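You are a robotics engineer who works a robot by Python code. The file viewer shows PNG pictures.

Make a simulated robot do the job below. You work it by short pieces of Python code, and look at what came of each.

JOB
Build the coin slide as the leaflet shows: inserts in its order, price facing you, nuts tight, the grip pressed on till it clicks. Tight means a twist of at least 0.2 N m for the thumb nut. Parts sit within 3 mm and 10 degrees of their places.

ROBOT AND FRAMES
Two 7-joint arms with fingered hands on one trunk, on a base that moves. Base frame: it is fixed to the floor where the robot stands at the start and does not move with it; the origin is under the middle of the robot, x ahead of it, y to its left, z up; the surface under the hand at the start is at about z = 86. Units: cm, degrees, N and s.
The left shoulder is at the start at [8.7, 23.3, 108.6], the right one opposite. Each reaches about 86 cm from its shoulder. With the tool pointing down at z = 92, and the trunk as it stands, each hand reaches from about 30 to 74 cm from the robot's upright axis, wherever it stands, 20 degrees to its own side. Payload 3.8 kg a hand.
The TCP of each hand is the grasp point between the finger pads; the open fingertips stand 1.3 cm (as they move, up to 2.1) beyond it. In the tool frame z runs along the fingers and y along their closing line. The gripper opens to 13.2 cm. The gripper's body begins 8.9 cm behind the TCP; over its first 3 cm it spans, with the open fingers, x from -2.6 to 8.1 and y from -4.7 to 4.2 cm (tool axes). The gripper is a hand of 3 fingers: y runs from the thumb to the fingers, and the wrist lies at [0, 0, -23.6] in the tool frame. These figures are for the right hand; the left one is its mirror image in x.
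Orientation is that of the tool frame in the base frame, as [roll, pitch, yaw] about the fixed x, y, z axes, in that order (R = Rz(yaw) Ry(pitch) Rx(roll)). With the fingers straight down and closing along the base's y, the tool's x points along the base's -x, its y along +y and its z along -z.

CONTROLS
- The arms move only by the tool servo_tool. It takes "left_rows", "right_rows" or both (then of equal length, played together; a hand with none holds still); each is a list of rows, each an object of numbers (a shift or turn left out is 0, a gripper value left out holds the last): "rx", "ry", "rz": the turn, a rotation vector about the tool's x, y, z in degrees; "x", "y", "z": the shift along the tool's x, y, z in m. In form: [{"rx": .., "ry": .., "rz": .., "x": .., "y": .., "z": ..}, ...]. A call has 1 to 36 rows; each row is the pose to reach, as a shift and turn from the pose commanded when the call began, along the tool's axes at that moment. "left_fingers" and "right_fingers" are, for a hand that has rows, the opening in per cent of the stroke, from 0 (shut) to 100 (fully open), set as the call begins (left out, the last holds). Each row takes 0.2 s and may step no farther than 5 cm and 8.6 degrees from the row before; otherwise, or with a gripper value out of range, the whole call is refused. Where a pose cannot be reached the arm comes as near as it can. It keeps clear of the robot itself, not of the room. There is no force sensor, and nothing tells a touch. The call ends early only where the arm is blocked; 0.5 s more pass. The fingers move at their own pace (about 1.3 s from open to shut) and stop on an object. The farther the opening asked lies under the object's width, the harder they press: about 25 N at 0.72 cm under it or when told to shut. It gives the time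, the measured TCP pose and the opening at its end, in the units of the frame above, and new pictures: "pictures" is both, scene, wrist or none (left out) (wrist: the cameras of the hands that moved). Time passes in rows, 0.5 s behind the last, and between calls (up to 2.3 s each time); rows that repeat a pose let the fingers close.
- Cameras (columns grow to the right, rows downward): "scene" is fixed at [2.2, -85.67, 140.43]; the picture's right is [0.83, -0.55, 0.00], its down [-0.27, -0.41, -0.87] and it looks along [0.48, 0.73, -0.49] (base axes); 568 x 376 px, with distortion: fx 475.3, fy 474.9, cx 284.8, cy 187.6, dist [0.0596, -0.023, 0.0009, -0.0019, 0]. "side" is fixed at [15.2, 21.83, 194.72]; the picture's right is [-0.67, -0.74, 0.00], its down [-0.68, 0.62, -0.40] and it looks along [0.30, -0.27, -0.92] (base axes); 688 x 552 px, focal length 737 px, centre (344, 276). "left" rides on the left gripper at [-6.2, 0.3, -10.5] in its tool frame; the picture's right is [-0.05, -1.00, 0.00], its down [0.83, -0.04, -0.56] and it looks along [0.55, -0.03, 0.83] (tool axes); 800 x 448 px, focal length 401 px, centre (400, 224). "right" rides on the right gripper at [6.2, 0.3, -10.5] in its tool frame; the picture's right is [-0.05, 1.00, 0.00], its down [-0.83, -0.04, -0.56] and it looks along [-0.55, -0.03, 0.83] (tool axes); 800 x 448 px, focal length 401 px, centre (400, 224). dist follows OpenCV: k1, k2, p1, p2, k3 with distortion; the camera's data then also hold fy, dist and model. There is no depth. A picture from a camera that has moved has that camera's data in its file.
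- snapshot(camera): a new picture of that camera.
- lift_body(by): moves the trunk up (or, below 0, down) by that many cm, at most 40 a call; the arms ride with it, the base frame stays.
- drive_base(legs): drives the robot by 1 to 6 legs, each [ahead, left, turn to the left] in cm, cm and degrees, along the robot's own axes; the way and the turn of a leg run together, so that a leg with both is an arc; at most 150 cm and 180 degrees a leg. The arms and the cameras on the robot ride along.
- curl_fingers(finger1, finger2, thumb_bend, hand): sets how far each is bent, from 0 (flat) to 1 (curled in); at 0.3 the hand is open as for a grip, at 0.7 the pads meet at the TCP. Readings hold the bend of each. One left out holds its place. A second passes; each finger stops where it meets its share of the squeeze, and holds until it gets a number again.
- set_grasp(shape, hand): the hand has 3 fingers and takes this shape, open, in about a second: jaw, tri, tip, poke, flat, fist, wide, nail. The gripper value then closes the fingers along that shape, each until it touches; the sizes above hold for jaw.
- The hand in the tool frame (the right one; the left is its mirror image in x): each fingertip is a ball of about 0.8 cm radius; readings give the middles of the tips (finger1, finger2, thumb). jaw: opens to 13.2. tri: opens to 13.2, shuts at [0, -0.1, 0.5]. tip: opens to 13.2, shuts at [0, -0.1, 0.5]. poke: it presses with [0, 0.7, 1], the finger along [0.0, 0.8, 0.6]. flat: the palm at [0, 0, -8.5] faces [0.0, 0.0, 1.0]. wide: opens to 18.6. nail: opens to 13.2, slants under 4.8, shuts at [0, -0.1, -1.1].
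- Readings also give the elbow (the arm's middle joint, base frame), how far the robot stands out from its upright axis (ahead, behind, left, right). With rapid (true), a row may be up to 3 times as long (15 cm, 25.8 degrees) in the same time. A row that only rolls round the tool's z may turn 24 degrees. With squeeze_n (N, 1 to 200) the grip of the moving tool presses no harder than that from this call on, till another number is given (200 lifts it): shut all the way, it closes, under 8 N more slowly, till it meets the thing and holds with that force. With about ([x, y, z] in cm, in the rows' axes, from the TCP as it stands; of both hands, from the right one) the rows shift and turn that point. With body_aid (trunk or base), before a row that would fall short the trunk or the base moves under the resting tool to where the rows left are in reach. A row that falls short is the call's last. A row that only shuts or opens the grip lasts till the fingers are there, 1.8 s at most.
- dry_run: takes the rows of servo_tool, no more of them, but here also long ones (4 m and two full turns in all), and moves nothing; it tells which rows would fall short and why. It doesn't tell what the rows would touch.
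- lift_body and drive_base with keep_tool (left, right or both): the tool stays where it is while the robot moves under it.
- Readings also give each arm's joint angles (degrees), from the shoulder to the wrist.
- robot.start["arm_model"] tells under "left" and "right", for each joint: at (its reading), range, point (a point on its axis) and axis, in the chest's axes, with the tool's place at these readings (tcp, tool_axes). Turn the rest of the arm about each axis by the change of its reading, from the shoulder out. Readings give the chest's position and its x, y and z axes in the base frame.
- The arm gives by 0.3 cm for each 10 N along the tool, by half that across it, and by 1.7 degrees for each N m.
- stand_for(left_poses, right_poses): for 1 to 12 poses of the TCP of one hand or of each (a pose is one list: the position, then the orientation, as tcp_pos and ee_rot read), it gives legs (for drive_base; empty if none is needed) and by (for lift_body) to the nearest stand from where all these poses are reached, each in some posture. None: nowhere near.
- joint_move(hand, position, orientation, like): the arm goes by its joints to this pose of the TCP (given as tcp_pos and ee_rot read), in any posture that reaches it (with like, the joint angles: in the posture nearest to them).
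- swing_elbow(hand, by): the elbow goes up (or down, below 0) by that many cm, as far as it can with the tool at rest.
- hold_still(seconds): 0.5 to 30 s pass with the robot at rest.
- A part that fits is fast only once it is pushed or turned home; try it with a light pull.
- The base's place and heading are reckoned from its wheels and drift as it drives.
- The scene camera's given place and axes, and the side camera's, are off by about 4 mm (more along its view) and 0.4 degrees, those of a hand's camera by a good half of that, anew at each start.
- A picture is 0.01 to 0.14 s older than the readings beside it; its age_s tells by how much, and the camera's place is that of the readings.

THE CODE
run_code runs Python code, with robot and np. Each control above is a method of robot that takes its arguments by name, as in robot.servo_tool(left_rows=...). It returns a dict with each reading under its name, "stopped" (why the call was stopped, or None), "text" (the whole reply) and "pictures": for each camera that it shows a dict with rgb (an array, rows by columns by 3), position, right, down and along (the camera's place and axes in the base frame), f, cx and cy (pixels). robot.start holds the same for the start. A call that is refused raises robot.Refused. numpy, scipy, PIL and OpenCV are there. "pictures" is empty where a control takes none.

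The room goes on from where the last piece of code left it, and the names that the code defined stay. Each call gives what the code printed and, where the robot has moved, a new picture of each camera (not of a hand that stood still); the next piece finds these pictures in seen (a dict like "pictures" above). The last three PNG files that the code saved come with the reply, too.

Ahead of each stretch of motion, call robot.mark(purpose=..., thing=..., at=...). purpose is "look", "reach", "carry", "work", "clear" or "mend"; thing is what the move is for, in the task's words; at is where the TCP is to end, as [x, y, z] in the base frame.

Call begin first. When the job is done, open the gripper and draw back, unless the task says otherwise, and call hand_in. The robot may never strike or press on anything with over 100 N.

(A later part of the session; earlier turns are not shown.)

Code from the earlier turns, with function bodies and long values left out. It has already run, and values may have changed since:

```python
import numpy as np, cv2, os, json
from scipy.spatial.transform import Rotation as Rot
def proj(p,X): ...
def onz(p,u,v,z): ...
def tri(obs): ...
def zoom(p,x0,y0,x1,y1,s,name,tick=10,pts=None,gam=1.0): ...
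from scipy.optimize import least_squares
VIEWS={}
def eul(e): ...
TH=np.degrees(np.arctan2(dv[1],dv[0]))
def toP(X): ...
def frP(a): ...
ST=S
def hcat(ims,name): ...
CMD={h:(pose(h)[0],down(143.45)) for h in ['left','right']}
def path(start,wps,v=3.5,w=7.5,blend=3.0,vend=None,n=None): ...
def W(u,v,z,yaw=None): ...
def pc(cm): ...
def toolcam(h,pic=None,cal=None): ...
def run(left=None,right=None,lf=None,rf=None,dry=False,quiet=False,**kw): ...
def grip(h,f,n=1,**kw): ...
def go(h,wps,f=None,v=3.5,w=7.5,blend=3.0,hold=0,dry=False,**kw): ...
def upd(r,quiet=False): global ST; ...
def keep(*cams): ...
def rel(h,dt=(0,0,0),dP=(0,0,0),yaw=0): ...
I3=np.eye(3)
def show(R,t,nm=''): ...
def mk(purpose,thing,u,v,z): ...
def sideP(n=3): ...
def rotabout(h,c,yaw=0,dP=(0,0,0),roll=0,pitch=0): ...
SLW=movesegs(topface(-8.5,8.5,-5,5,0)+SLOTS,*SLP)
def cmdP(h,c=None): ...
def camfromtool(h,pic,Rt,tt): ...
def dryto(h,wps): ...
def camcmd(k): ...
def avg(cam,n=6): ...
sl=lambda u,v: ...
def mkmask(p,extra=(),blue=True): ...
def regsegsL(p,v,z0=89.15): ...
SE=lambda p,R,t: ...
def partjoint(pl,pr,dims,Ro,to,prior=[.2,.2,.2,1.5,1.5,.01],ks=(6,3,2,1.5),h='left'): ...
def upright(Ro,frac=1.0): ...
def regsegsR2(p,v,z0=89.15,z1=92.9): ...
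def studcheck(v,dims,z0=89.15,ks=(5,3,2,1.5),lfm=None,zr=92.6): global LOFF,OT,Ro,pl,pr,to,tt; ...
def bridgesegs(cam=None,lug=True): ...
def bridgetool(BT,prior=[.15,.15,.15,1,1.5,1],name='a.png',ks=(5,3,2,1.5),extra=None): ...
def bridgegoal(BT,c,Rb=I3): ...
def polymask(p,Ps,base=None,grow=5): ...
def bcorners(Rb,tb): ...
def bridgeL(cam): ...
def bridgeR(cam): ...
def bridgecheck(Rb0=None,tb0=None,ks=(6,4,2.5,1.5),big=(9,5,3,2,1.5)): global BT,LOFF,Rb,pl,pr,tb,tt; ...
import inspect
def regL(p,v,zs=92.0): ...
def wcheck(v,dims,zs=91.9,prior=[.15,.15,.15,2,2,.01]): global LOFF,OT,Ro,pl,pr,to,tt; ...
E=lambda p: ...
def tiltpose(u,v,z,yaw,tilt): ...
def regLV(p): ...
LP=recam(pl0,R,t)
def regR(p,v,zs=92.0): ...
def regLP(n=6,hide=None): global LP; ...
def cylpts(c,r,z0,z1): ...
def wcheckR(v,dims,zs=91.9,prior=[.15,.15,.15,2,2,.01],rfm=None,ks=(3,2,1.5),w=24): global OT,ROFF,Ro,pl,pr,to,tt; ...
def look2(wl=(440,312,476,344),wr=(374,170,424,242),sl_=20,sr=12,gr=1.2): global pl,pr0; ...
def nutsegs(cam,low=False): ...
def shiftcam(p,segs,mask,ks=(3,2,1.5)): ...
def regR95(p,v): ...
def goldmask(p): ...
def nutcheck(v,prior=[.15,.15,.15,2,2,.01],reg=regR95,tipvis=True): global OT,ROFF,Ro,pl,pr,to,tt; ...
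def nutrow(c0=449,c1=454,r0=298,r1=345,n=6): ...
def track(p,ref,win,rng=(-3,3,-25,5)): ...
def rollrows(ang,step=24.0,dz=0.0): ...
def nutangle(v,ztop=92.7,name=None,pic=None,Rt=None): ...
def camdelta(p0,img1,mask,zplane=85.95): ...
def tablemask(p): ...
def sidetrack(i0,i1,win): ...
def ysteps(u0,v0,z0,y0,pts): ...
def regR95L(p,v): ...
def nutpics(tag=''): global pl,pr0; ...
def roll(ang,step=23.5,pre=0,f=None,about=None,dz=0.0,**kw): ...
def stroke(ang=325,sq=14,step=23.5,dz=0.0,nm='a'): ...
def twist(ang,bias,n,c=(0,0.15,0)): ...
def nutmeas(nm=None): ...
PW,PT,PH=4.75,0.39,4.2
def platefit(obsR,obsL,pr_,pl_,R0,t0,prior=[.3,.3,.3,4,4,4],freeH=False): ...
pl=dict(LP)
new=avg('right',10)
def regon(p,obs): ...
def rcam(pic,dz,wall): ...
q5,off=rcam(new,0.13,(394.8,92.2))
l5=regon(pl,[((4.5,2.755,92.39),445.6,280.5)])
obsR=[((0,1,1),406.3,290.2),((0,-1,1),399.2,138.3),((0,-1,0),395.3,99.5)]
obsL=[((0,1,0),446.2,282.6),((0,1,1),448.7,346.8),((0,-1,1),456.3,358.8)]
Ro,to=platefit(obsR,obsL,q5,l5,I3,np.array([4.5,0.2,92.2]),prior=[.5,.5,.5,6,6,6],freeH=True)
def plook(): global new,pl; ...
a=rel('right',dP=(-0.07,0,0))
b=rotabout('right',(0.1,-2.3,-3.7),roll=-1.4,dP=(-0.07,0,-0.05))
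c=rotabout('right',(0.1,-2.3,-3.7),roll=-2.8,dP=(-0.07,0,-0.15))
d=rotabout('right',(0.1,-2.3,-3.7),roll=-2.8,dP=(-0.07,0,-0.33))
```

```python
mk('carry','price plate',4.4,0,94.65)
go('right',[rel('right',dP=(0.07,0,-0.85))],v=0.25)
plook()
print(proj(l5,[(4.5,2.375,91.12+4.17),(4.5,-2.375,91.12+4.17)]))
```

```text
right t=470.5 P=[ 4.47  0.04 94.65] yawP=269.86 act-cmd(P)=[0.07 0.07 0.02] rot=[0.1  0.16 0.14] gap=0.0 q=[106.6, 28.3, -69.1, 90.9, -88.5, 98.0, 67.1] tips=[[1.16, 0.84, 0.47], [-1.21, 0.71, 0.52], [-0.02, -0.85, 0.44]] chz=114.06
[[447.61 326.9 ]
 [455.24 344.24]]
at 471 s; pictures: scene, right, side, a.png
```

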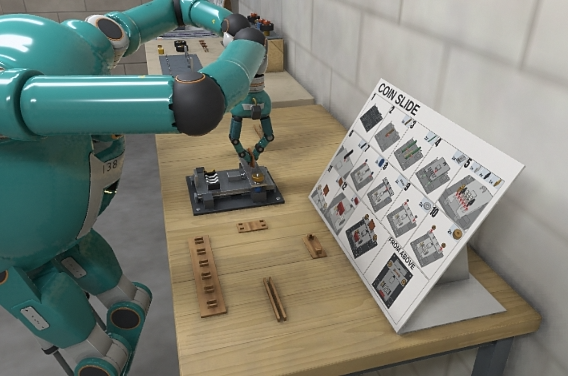

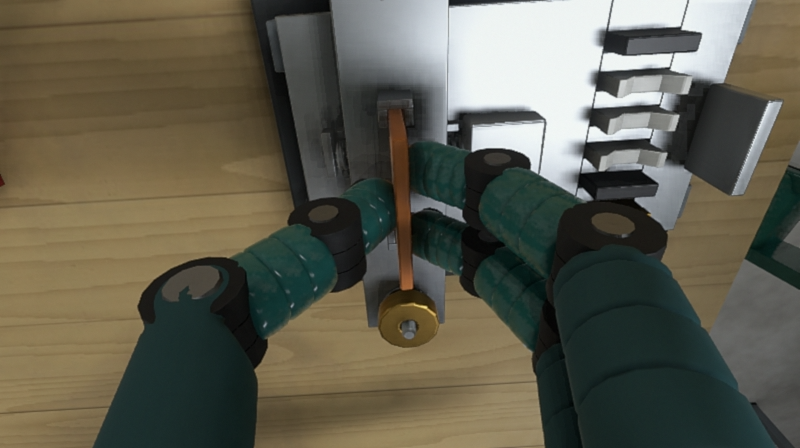

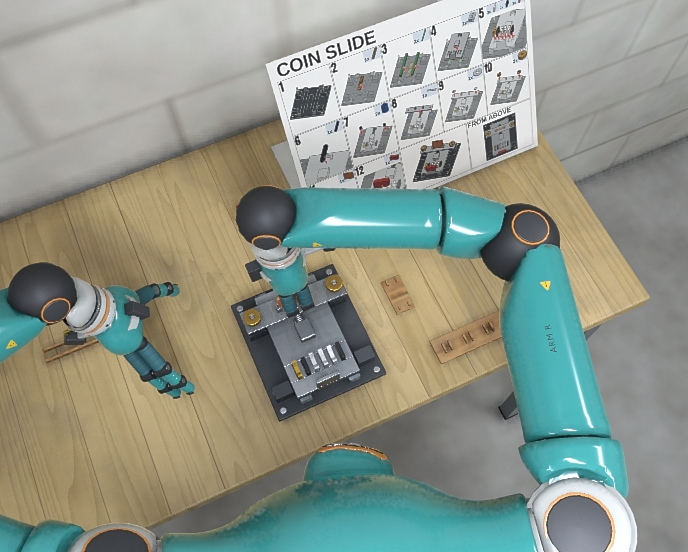

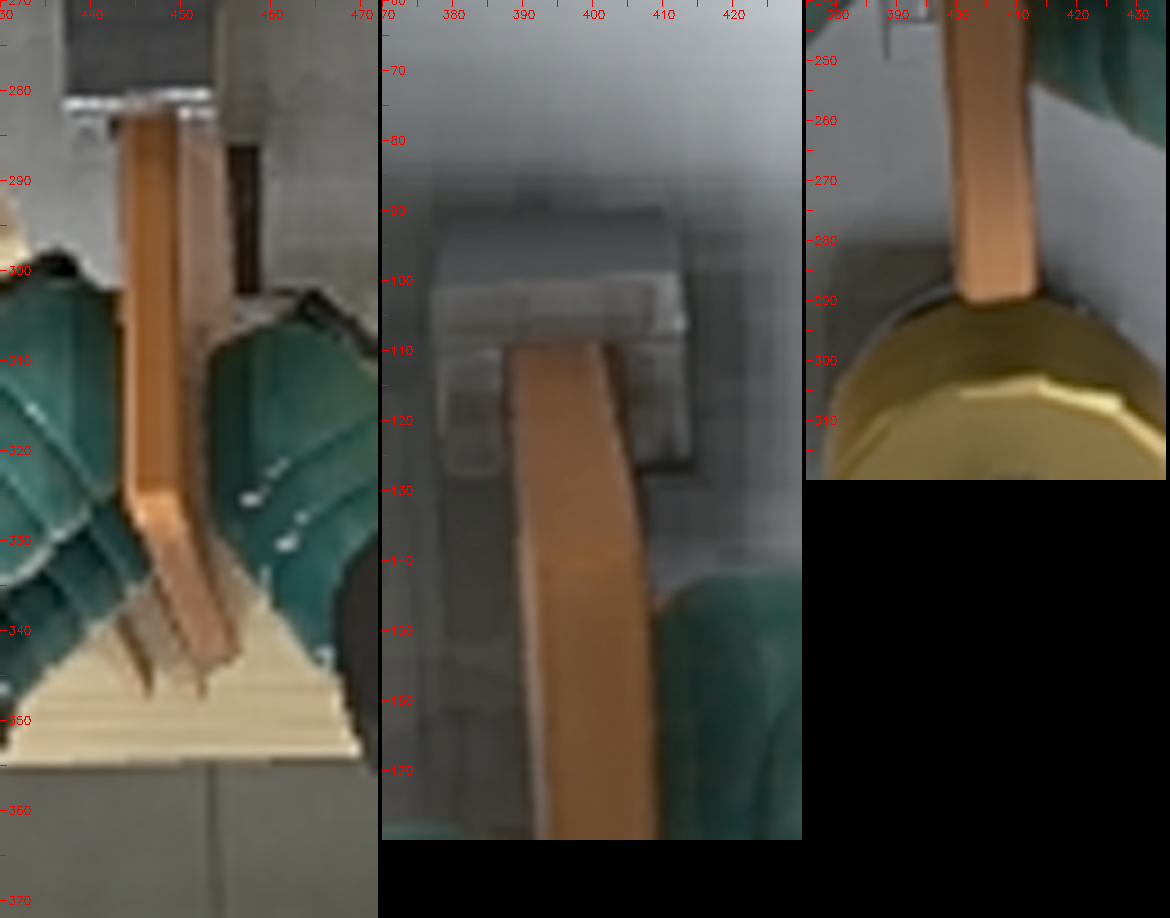

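```python
mk('clear','price plate',4.4,0,98)
grip('right',pc(2.6),n=1)
plook()
pl=dict(LP); pl['rgb']=avg('left',10)['rgb']
ims=[zoom(pl,695,160,795,250,6,None,tick=10,gam=.8),zoom(VIEWS['142right']['pic'],700,200,800,300,5.4,None,tick=10,gam=.8),zoom(VIEWS['143right']['pic'],60,0,260,170,3.2,None,tick=10,gam=.8)]
hcat(ims,'b.png')
sp=sideP(8); sc=avg('scene',8)
hcat([zoom(VIEWS['145right']['pic'],0,310,110,430,5,None,tick=10,gam=.8),zoom(sp,228,190,272,226,14,None,tick=4)],'c.png')
```

```text
right t=471.9 P=[ 4.4   0.05 94.65] yawP=269.97 act-cmd(P)=[0.   0.09 0.02] rot=[0.07 0.05 0.04] gap=2.46 q=[106.5, 28.2, -69.1, 91.0, -88.5, 98.0, 67.2] tips=[[1.15, 2.16, 0.6], [-1.2, 2.15, 0.49], [0.03, -2.13, 0.38]] chz=114.06
at 472 s; pictures: scene, right, side, a.png, b.png, c.png
```

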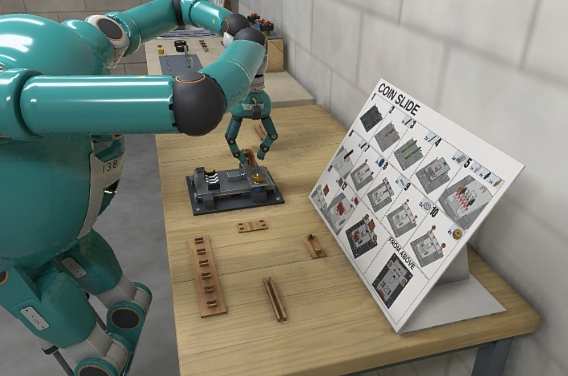

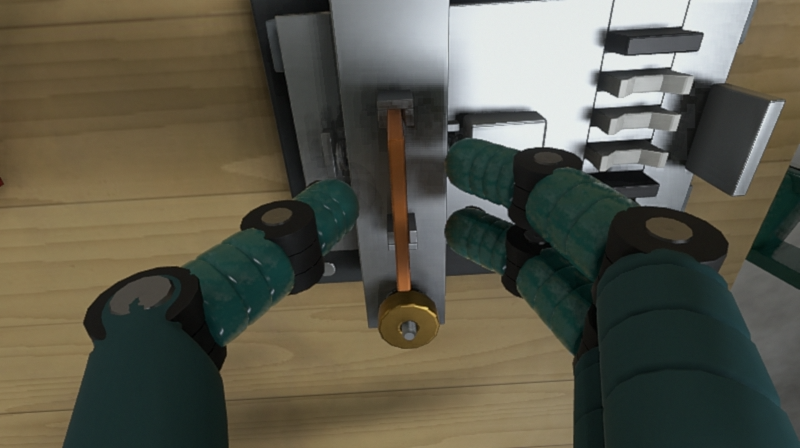

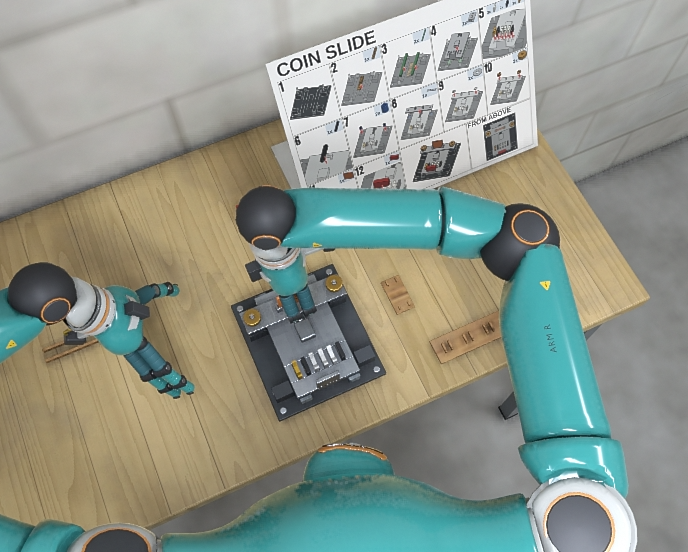

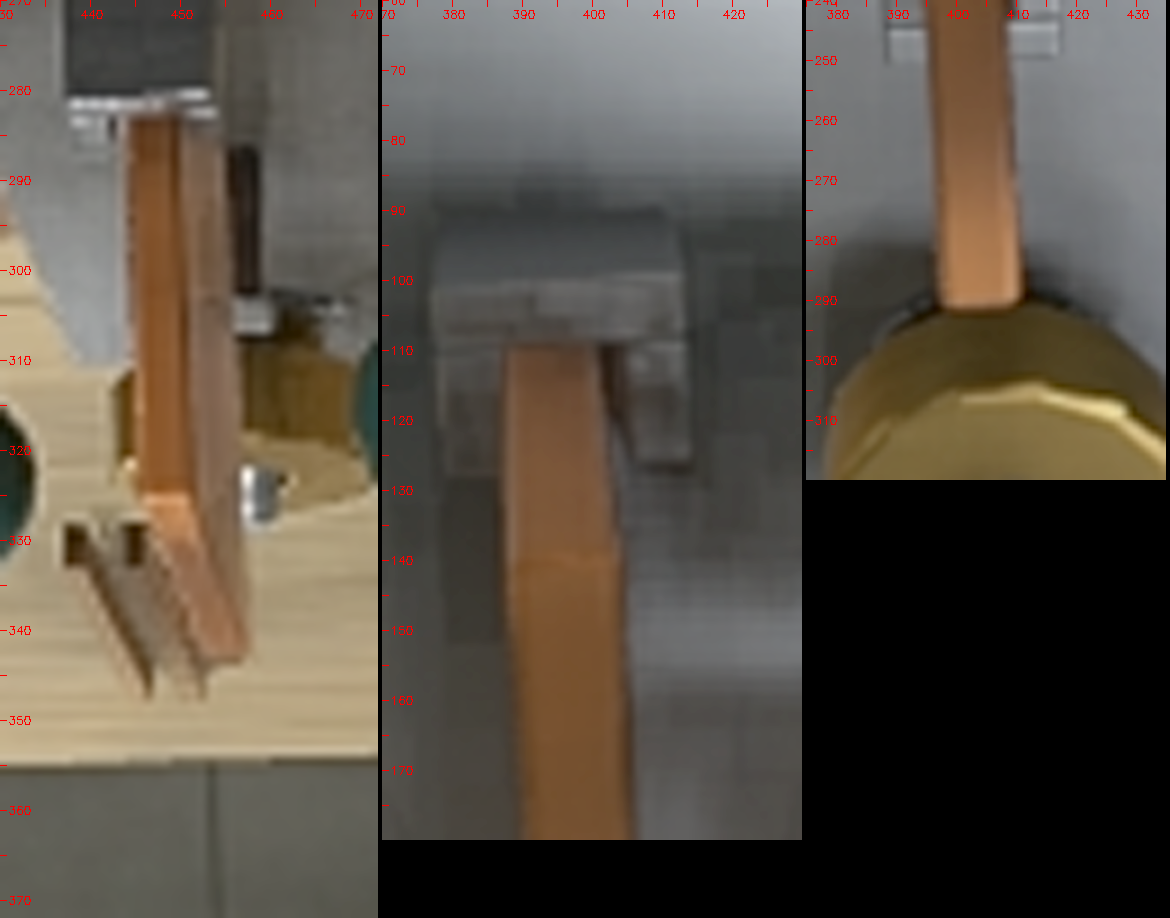

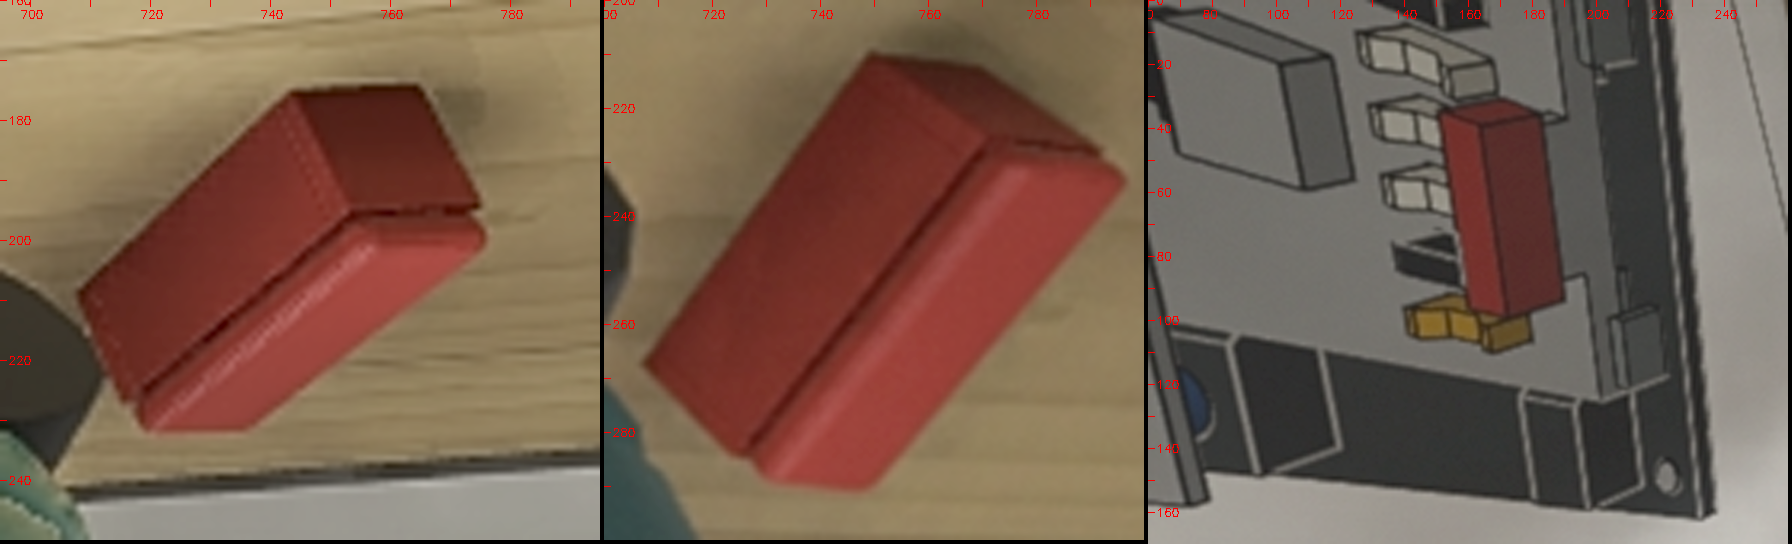

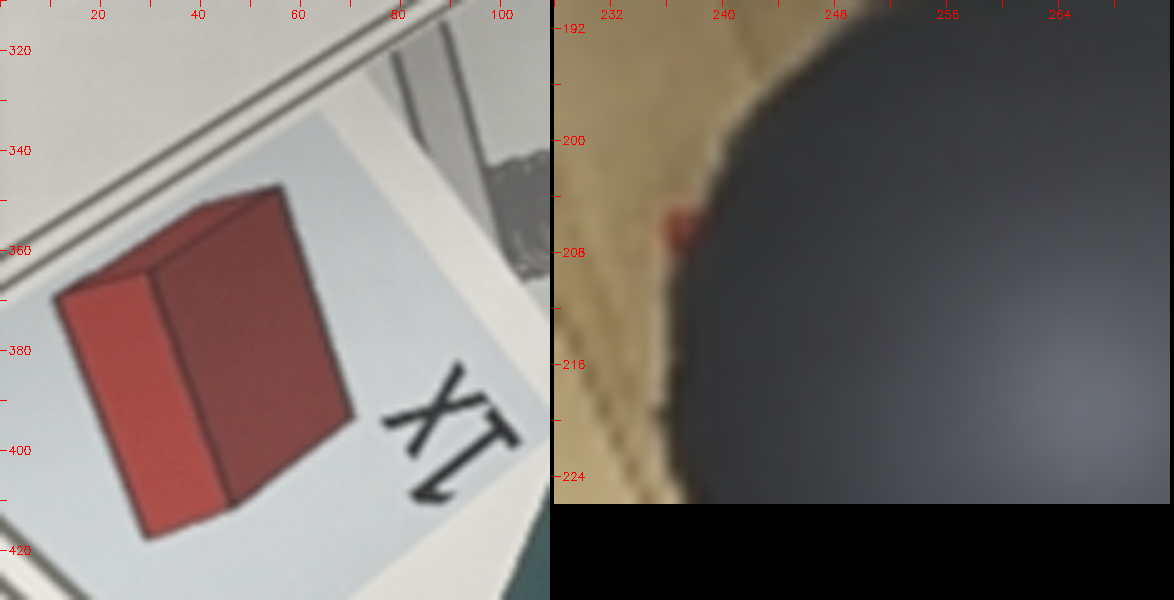

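```python
pl=regLP(8)
Rc,tc=cmdP('right',VIEWS['142right']['cmd']); q6=camfromtool('right',VIEWS['142right']['pic'],Rc,tc+np.array([0.09,0.15,-0.06]))
obs=[(pl,[((-1,1,1),753,196),((1,1,1),775,194.3),((-1,-1,1),717,227),((-1,1,0),744,175),((1,1,0),764.5,174),((-1,-1,0),708,209)]),(q6,[((-1,1,1),770.5,225),((1,1,1),792,228.3),((-1,-1,1),727,284),((-1,1,0),749,210),((1,1,0),770,212.3),((-1,-1,0),707.5,267.5)])]
def res(x):
    r=[]
    for i,(p,ob) in enumerate(obs):
        for (a,b,c),u,v in ob: r.append(proj(p,eul([0,0,x[2]])@np.array([a*x[3]/2,b*x[4]/2,c*x[5]])+[x[0],x[1],85.95]+(np.r_[x[6:8],0] if i else 0))[0]-[u,v])
    return np.concatenate(r)
s=least_squares(res,[25,-.3,0,1.3,4.2,1.5,0,0]); print(s.x,np.round(s.fun,1)); GX=s.x
for z in (87.9,88.0,88.1,88.2): print(z,onz(pl,757.5,201,z),onz(pl,773,201,z),onz(pl,736,231.5,z))
# the tab
Rc,tc=cmdP('right'); q7=camfromtool('right',avg('right',8),Rc,tc+np.array([0.08,0.08,0.0]))
hcat([zoom(q7,675,70,795,205,6,None,tick=5,gam=.8),zoom(pl,265,240,315,310,11,None,tick=5,gam=.8)],'a.png')
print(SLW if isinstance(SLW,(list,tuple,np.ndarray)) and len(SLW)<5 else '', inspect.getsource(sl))
```

```text
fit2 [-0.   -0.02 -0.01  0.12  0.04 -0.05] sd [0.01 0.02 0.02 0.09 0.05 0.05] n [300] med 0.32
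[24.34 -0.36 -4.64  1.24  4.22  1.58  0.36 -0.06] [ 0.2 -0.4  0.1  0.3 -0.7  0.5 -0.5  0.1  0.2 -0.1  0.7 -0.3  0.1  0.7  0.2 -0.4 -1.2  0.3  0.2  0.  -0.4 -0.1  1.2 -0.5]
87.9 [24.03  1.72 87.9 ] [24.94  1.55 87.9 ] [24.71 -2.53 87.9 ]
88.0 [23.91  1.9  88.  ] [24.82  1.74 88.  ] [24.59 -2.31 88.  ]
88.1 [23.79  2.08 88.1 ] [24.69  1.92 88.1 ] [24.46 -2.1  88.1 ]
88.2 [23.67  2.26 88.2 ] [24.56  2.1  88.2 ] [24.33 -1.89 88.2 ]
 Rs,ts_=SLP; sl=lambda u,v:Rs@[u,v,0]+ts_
at 472 s; pictures: a.png
```

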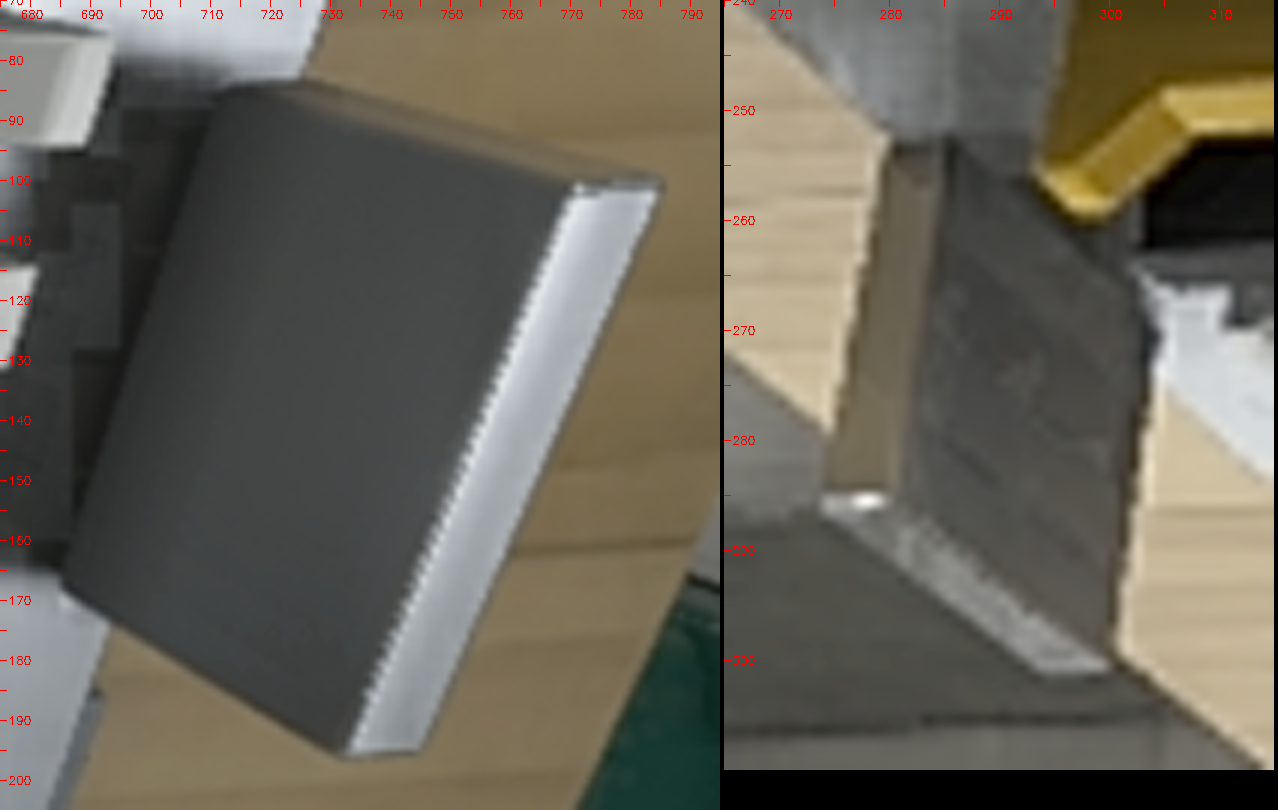

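```python
for nm,a,b in [('+v,-u',(273.7,284.7),(745.3,195.3)),('+v,+u',(280.3,284.5),(731.5,196.3)),('-v,-u',(294,301.3),(785.7,100)),('-v,+u',(300.5,300.7),(769.5,100.3)),('base +v,+u',(285.5,252.7),(685,167.5))]:
    print(nm,tri([(pl,*a),(q7,*b)]))
print(ST['left_joint angles'],cmdP('left'))
for h,yaw in (('left',270),('right',270),('right',90)):
    print(h,yaw); dryto(h,[W(15,2,97,yaw if yaw==270 else 360),W(24.4,-0.4,93,yaw-4.6),W(24.4,-0.4,87.6,yaw-4.6),W(22,0,99,yaw),W(-8.25,0,99,yaw),W(-8.25,0,91.5,yaw)])
```

```text
+v,-u (array([-8.39,  1.72, 91.76]), [array([-1.3,  1.1]), array([-3.9, -1.3])])
+v,+u (array([-7.86,  1.72, 91.77]), [array([-1.4,  1.1]), array([-3.9, -1.3])])
-v,-u (array([-8.37, -1.8 , 91.84]), [array([-0.5,  0.5]), array([-2. , -0.4])])
-v,+u (array([-7.83, -1.82, 91.82]), [array([-0.7,  0.6]), array([-2.6, -0.5])])
base +v,+u (array([-7.87,  1.7 , 89.13]), [array([-0.6,  0.5]), array([-1.5, -0.4])])
[67.7, 92.4, -44.7, 127.2, -68.3, 65.3, 53.3] (array([[-0.23, -0.97, -0.12],
       [-0.86,  0.26, -0.44],
       [ 0.45,  0.  , -0.89]]), array([ 4.5, 17.5, 95.5]))
left 270
left hand would fall short: row 5, 6 (row 5: the arm would meet the other arm; short by 21.1 cm and 0.0 degrees; another posture of the arm reaches the last pose; with body_aid the robot looks for a place from which the rows are in reach)
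right 270
right hand would fall short: row 2, 3, 4 (row 2: the arm is stretched; short by 4.3 cm and 2.0 degrees; another posture of the arm reaches the last pose; with body_aid the robot looks for a place from which the rows are in reach)
right 90
right hand would fall short: row 2, 3, 4, 5, 6 (row 2: the arm is stretched; short by 4.0 cm and 32.0 degrees; another posture of the arm reaches the last pose; with body_aid the robot looks for a place from which the rows are in reach)
at 472 s; pictures: scene, side
```

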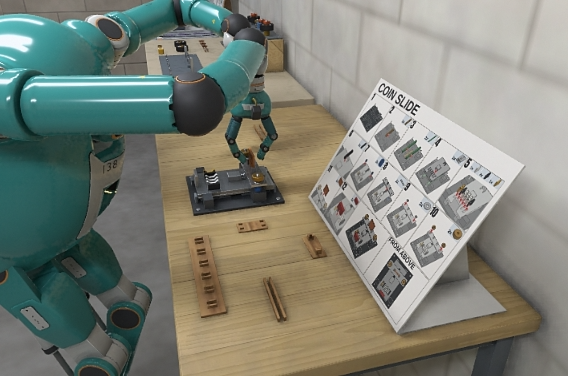

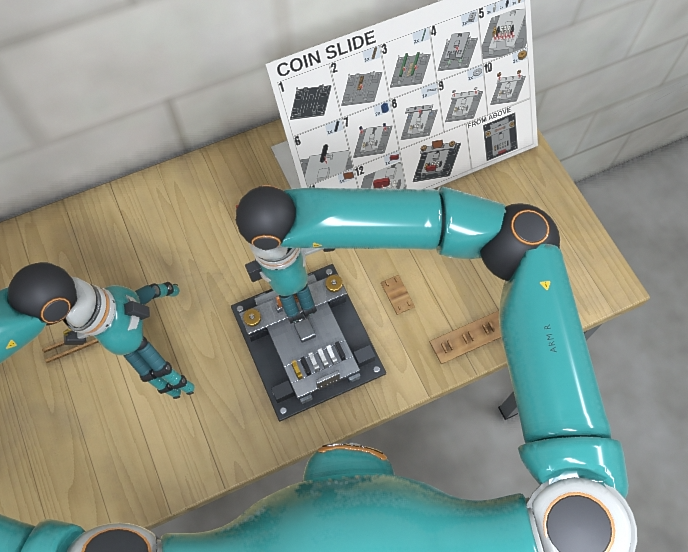

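```python
RV2=tiltpose(-11.3,-9.5,92.5,-108,-35)
u0,v0,z0=cmdP('right')[1]
rw=[(frP([u0,v0,98.2]),CMD['right'][1]),tiltpose(-5,-7.5,97.5,-100,-18),RV2]
dryto('right',rw)
lw=[W(17,8,95,263),W(24.4,-0.4,90.6,265.4)]
dryto('left',lw)
xl=path(CMD['left'],lw,3.0,7.5,3.0); xr=path(CMD['right'],rw,2.6,7.5,1.5); print(len(xl),len(xr))
for p,Rm in xr: print(np.round(toP(p),1))
run(left=xl,right=xr,dry=True)
```

```text
every row is in reach
every row is in reach
12 11
[ 4.4 -0.  95.3]
[ 4.4 -0.1 97.2]
[ 2.7 -1.4 98.1]
[ 0.7 -3.  97.9]
[-1.3 -4.6 97.8]
[-3.3 -6.2 97.6]
[-5.4 -7.6 97.1]
[-7.4 -8.3 95.6]
[-9.3 -8.9 94.1]
[-10.8  -9.3  92.9]
[-11.3  -9.5  92.5]
every row is in reach
at 472 s; pictures: scene, side
```

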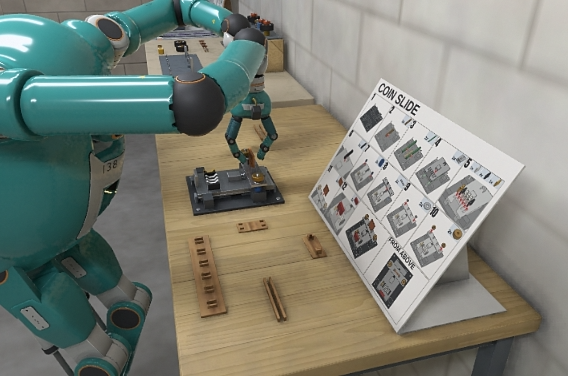

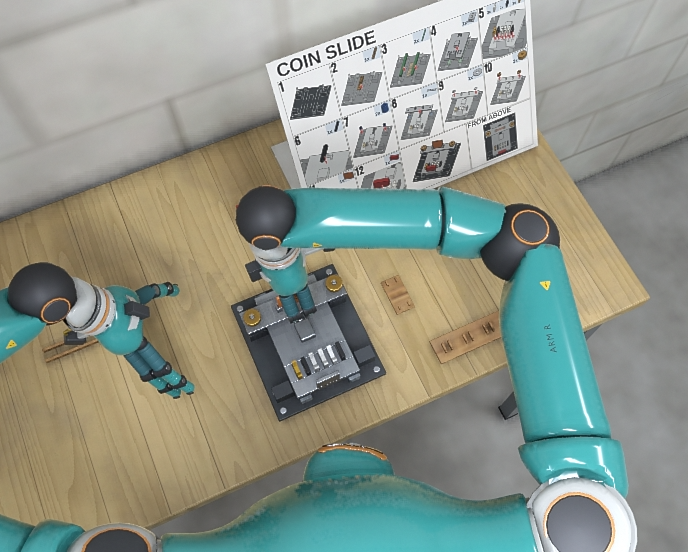

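```python
mk('reach','grip',24.4,-0.4,87.85)
r=upd(robot.set_grasp(shape='jaw',hand='left'))
run(left=xl,right=xr,lf=pc(3.0),rf=100)
k=keep('left','right')
Rc,tc=cmdP('left'); g1=camfromtool('left',avg('left',5),Rc,tc+np.array([0.15,0.12,-0.03]))
zoom(g1,350,60,450,250,5,'a.png',tick=5,gam=.8)
```

```text
left t=475.7 P=[24.43 -0.51 90.54] yawP=265.39 act-cmd(P)=[ 0.03 -0.11 -0.06] rot=[ 0.14 -0.04  0.01] gap=2.89 q=[101.1, 32.9, -67.6, 53.1, -95.2, 91.8, 54.7] tips=[[-1.26, 2.31, 0.47], [1.2, 2.19, 0.47], [0.02, -2.43, 0.44]] chz=113.89
right t=475.7 P=[-11.48  -9.39  92.35] yawP=251.90 act-cmd(P)=[-0.18  0.11 -0.15] rot=[0.21 0.03 0.08] gap=13.14 q=[63.1, 78.5, -44.7, 141.6, -86.2, 58.2, 74.3] tips=[[1.16, 7.44, 0.5], [-1.21, 7.41, 0.52], [-0.03, -7.56, 0.43]] chz=113.89
kept ['148left', '148right']
at 476 s; pictures: scene, right, left, side, a.png
```

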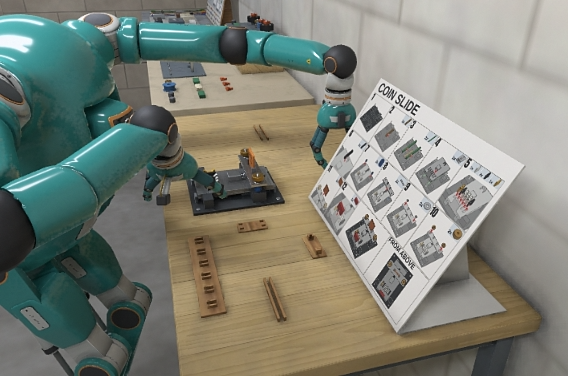

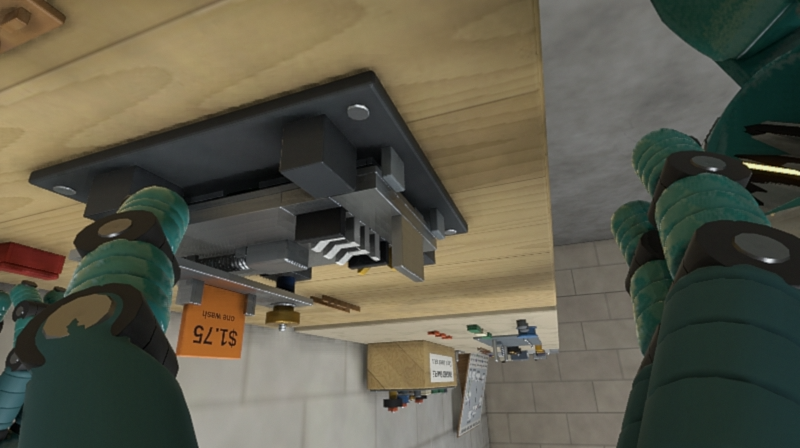

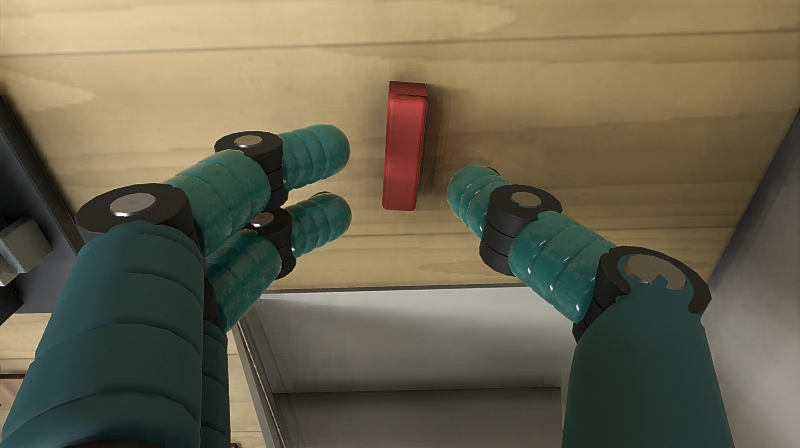

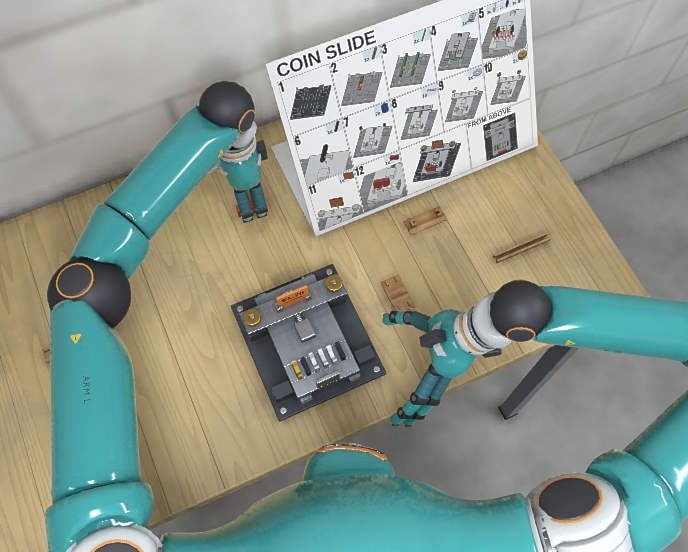

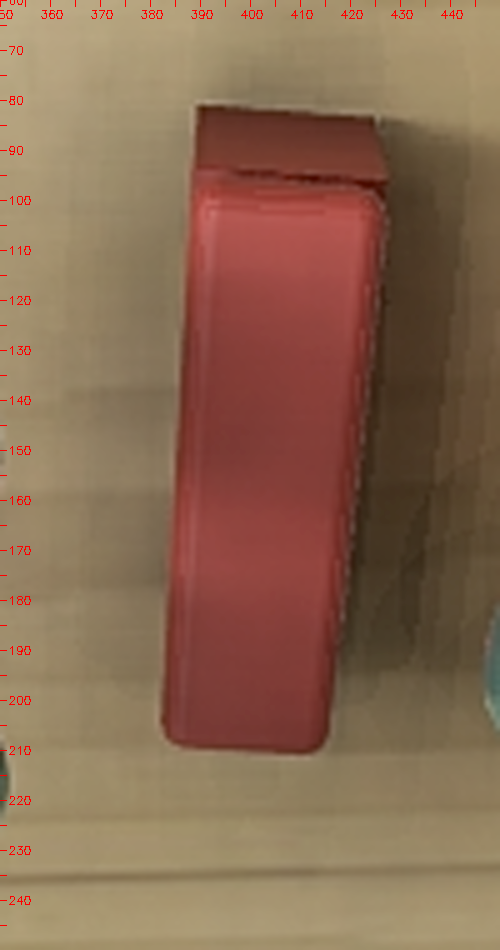

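```python
b1,b2=onz(g1,389.3,81,85.95),onz(g1,425,83.3,85.95); print(b1,b2,np.linalg.norm(b1-b2))
for z in (87.45,87.53,87.6): 
    t1,t2=onz(g1,388.5,93.3,z),onz(g1,428,96,z); print(z,t1,t2,np.linalg.norm(t1-t2))
for z in (87.75,87.85,87.95): print(z,onz(g1,382.4,203,z),onz(g1,415.8,205,z),onz(g1,398.5,210,z), onz(g1,388,102,z),onz(g1,427.2,104,z))
```

```text
[24.26  1.93 85.95] [25.57  1.81 85.95] 1.3081590635423077
87.45 [24.27  1.9  87.45] [25.59  1.77 87.45] 1.3261611105297235
87.53 [24.27  1.92 87.53] [25.58  1.8  87.53] 1.3183385634867217
87.6 [24.27  1.94 87.6 ] [25.58  1.82 87.6 ] 1.3114938348240952
87.75 [23.86 -2.16 87.75] [25.14 -2.29 87.75] [24.47 -2.5  87.75] [24.25  1.7  87.75] [25.54  1.6  87.75]
87.85 [23.87 -2.11 87.85] [25.14 -2.23 87.85] [24.47 -2.44 87.85] [24.25  1.73 87.85] [25.54  1.63 87.85]
87.95 [23.87 -2.05 87.95] [25.13 -2.17 87.95] [24.47 -2.37 87.95] [24.25  1.76 87.95] [25.53  1.66 87.95]
at 476 s; pictures: none, as the robot has not moved
```

```python
go('left',[W(24.57,-0.40,89.4,264.2),W(24.57,-0.40,87.8,264.2)],f=pc(2.2),v=0.8,blend=0.5)
k=keep('left'); b0=zoom(VIEWS[k]['pic'],330,90,470,290,4,None,tick=5,gam=.8)
grip('left',0,n=6,squeeze_n=25)
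k=keep('left'); b1=zoom(VIEWS[k]['pic'],330,90,470,290,4,None,tick=5,gam=.8)
hcat([b0,b1],'a.png')
```

```text
left t=477.4 P=[24.59 -0.39 87.92] yawP=264.39 act-cmd(P)=[0.02 0.01 0.12] rot=[ 0.11  0.02 -0.19] gap=2.14 q=[99.2, 31.9, -68.4, 52.0, -96.1, 89.4, 53.0] tips=[[-1.24, 1.86, 0.49], [1.14, 1.94, 0.43], [-0.04, -1.94, 0.37]] chz=113.89
kept ['149left']
left t=479.5 P=[24.61 -0.36 87.88] yawP=264.27 act-cmd(P)=[0.04 0.04 0.08] rot=[ 0.2   0.   -0.07] gap=0.97 q=[99.1, 32.0, -68.4, 52.2, -96.1, 89.4, 53.0] tips=[[-1.35, 1.32, 0.37], [1.2, 1.23, 0.53], [0.04, -1.2, 0.21]] chz=113.89
kept ['150left']
at 480 s; pictures: scene, left, side, a.png
```

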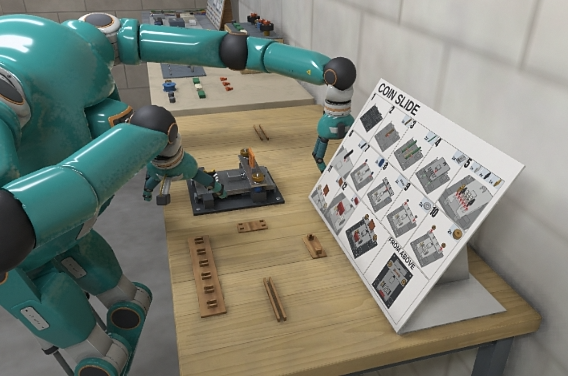

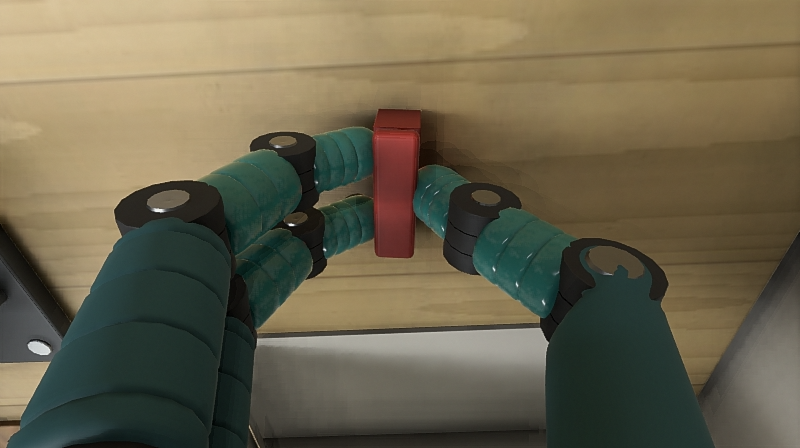

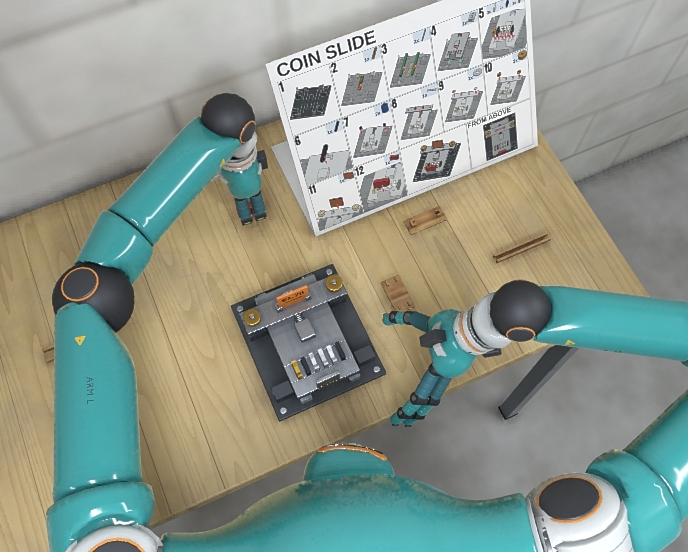

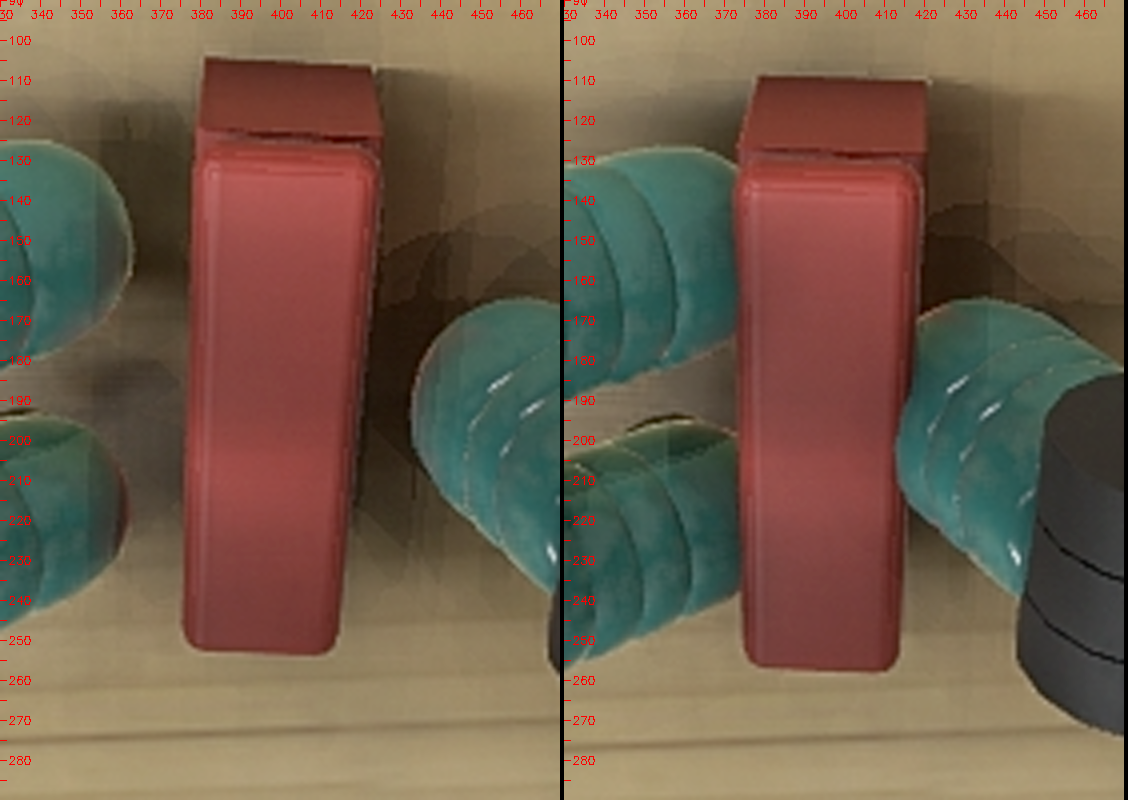

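```python
mk('carry','grip',-8.2,0,93.9)
go('left',[rel('left',dP=(0,0,3.0))],v=1.0)
k=keep('left'); tcL=toolcam('left',avg('left',8))
zoom(tcL,355,95,440,270,6,'a.png',tick=5,gam=.8)
```

```text
left t=481.1 P=[24.54 -0.38 90.94] yawP=264.27 act-cmd(P)=[-0.03  0.02  0.14] rot=[ 0.12 -0.05 -0.07] gap=0.97 q=[101.5, 33.0, -67.6, 53.0, -94.9, 92.0, 53.5] tips=[[-1.35, 1.32, 0.37], [1.2, 1.23, 0.53], [0.04, -1.2, 0.21]] chz=113.89
kept ['151left']
at 481 s; pictures: scene, left, side, a.png
```

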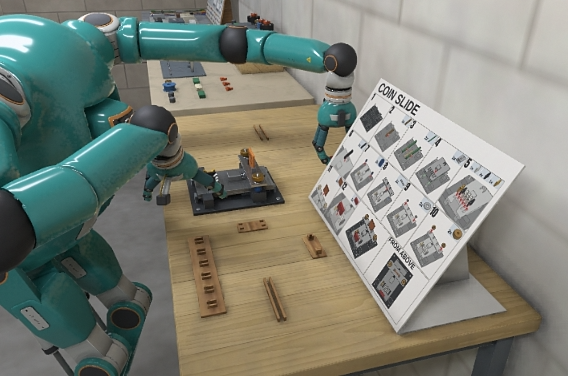

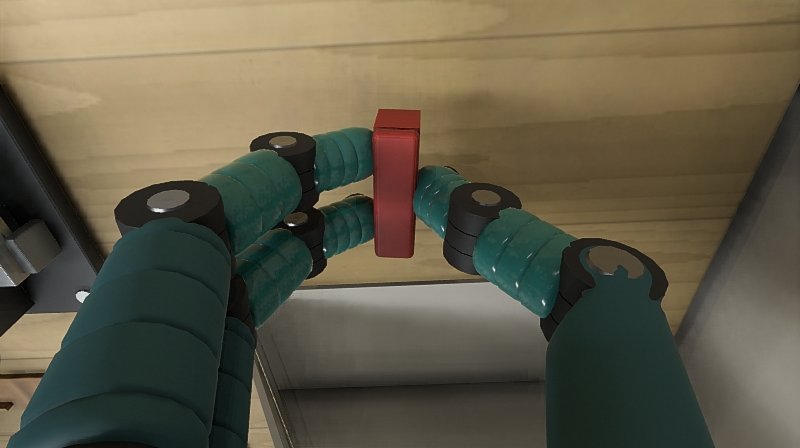

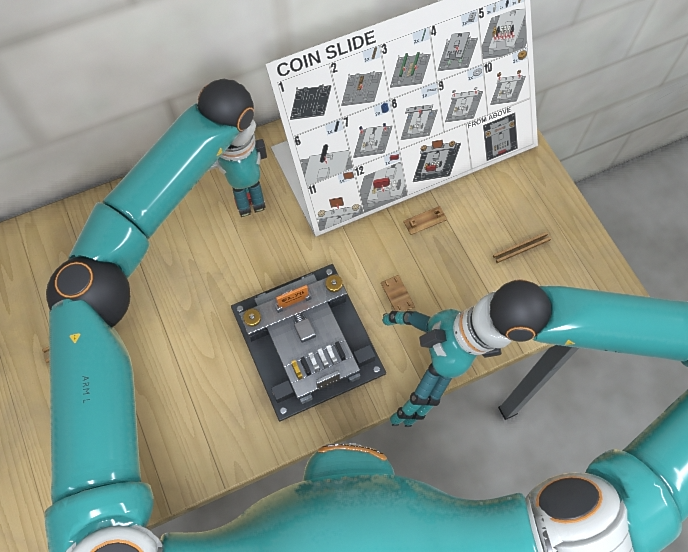

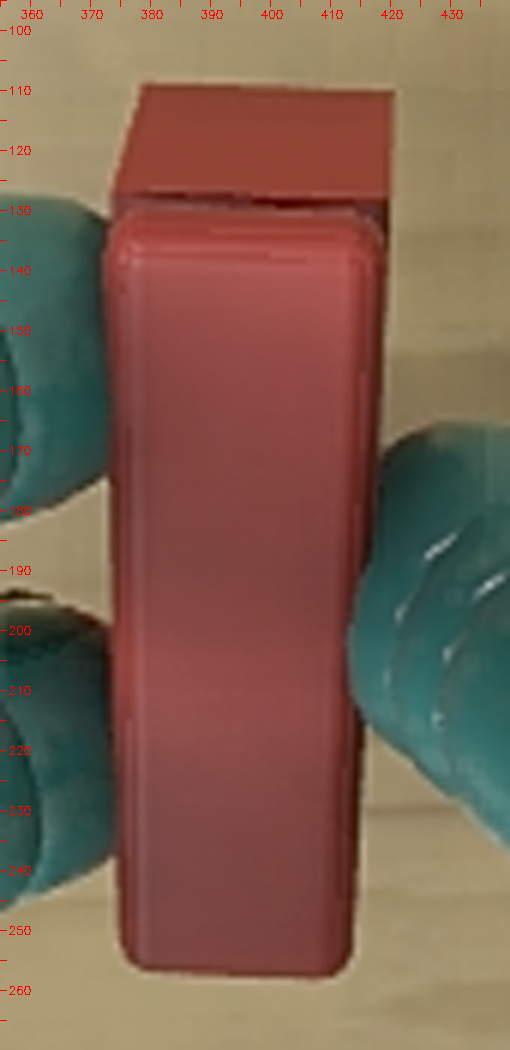

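```python
GW,GL,GH,GT=1.31,4.30,1.6,2.08
Rc,tc=cmdP('left',VIEWS['149left']['cmd']); g2=camfromtool('left',VIEWS['149left']['pic'],Rc,tc+np.array([0.15,0.12,0.05]))
pre=[(381.3,104.3,0),(423,106.3,0),(379.3,121.7,1.6),(425.7,124,1.6),(375.8,246,1.85),(414.7,247,1.85),(395,253.3,1.98)]
Xp=np.array([onz(g2,u,v,85.95+z) for u,v,z in pre]); print(Xp)
d=(Xp[0]+Xp[1]+Xp[2]+Xp[3])/4-(Xp[4]+Xp[5])/2; yaw=np.degrees(np.arctan2(-d[0],d[1])); Rg=eul([0,0,yaw]); cg=(Xp[0]+Xp[1]+Xp[2]+Xp[3])/4-Rg@[0,GL/2,0]; cg[2]=85.95
Xo=(Xp-cg)@Rg; print(yaw,cg,Xo)
post=np.array([(378.7,108.8),(420.7,110.2),(373.3,126.7),(419.8,128.2),(374.8,250),(414,251),(394.5,257.3)])
R0=Rc.T@Rg; t0=Rc.T@(cg-tc-np.array([0.15,0.12,0.05])); show(R0,t0,'pre in tool')
def res(x):
    R=Rot.from_rotvec(np.radians(x[3:])).as_matrix()@R0; r=(proj(tcL,Xo@R.T+t0+x[:3])-post); r[4:6,1]*=.2; r[6,0]*=.2
    return np.r_[r.ravel()/.3,x/[.3,.3,.08,10,1.0,5]]
s=least_squares(res,np.zeros(6)); x=s.x; print(x,np.round(s.fun*.3,1))
GT_=(Rot.from_rotvec(np.radians(x[3:])).as_matrix()@R0,t0+x[:3]); show(*GT_,'in tool')
```

```text
[[24.29  1.92 85.95]
 [25.57  1.79 85.95]
 [24.29  1.93 87.55]
 [25.57  1.8  87.55]
 [23.87 -2.13 87.8 ]
 [25.14 -2.24 87.8 ]
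 [24.49 -2.36 87.93]]
-5.986551299494811 [24.71 -0.28 85.95] [[-0.64  2.14  0.  ]
 [ 0.65  2.15  0.  ]
 [-0.64  2.15  1.6 ]
 [ 0.64  2.16  1.6 ]
 [-0.64 -1.93  1.85]
 [ 0.64 -1.9   1.85]
 [ 0.   -2.1   1.98]]
pre in tool t [0.   0.01 1.9 ] rpy [180.     0.   -89.81]
[ 0.11 -0.01 -0.07  3.14 -0.05 -2.11] [ 0.1  0.1 -0.2 -0.1  0.1 -0.  -0.   0.   0.2 -0.  -0.2  0.  -0.1  0.   0.1 -0.  -0.3  0.1 -0.  -0.1]
in tool t [0.11 0.01 1.83] rpy [-180.      3.14  -91.92]
at 481 s; pictures: none, as the robot has not moved
```

```python
tabpic=avg('right',12)
def gpose(c,Rg=I3,OT_=None):
    OT_=OT_ or GT_; Rt=Rg@OT_[0].T; return frP(np.array(c,float)-Rt@OT_[1]),eul([0,0,TH])@Rt
tgt=gpose((-8.2-0.12,-0.03-0.13,92.3)); print(toP(tgt[0]))
wps=[(frP([17,0,98.8]),None),(frP([-3,0,99.2]),tgt[1]),(tgt[0]+np.array([0,0,1.6]),tgt[1]),tgt]
x=path(CMD['left'],wps,3.3,7.5,2.5); print([np.round(toP(p),1).tolist() for p,_ in x])
r=run(left=x,dry=True)
if 'every row is in reach' in r['text']:
    run(left=x+[x[-1]]); k=keep('left','right')
    gR=avg('right',10); gL=avg('left',8)
    hcat([zoom(tabpic,375,205,445,320,7,None,tick=5,gam=.8),zoom(gR,375,205,445,320,7,None,tick=5,gam=.8),zoom(gL,350,70,450,270,4,None,tick=5,gam=.8)],'a.png')
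```

```text
[-8.21 -0.05 94.12]
[[24.0, -0.4, 91.4], [22.4, -0.3, 93.1], [20.2, -0.2, 95.4], [17.9, -0.1, 97.7], [15.0, -0.0, 98.8], [11.8, 0.0, 98.9], [8.6, -0.0, 99.0], [5.4, 0.0, 99.0], [2.2, 0.0, 99.1], [-1.0, -0.0, 99.1], [-4.1, -0.0, 98.4], [-6.8, -0.0, 96.7], [-8.2, -0.1, 94.9], [-8.2, -0.1, 94.1]]
every row is in reach
left t=484.3 P=[-8.24  0.12 93.98] yawP=267.76 act-cmd(P)=[-0.03  0.17 -0.14] rot=[ 0.14 -0.03  0.32] gap=0.98 q=[100.4, 37.3, -64.7, 122.1, -85.7, 95.5, 122.1] tips=[[-1.35, 1.32, 0.37], [1.2, 1.23, 0.53], [0.04, -1.2, 0.21]] chz=113.89
kept ['152left', '152right']
at 484 s; pictures: scene, left, side, a.png
```

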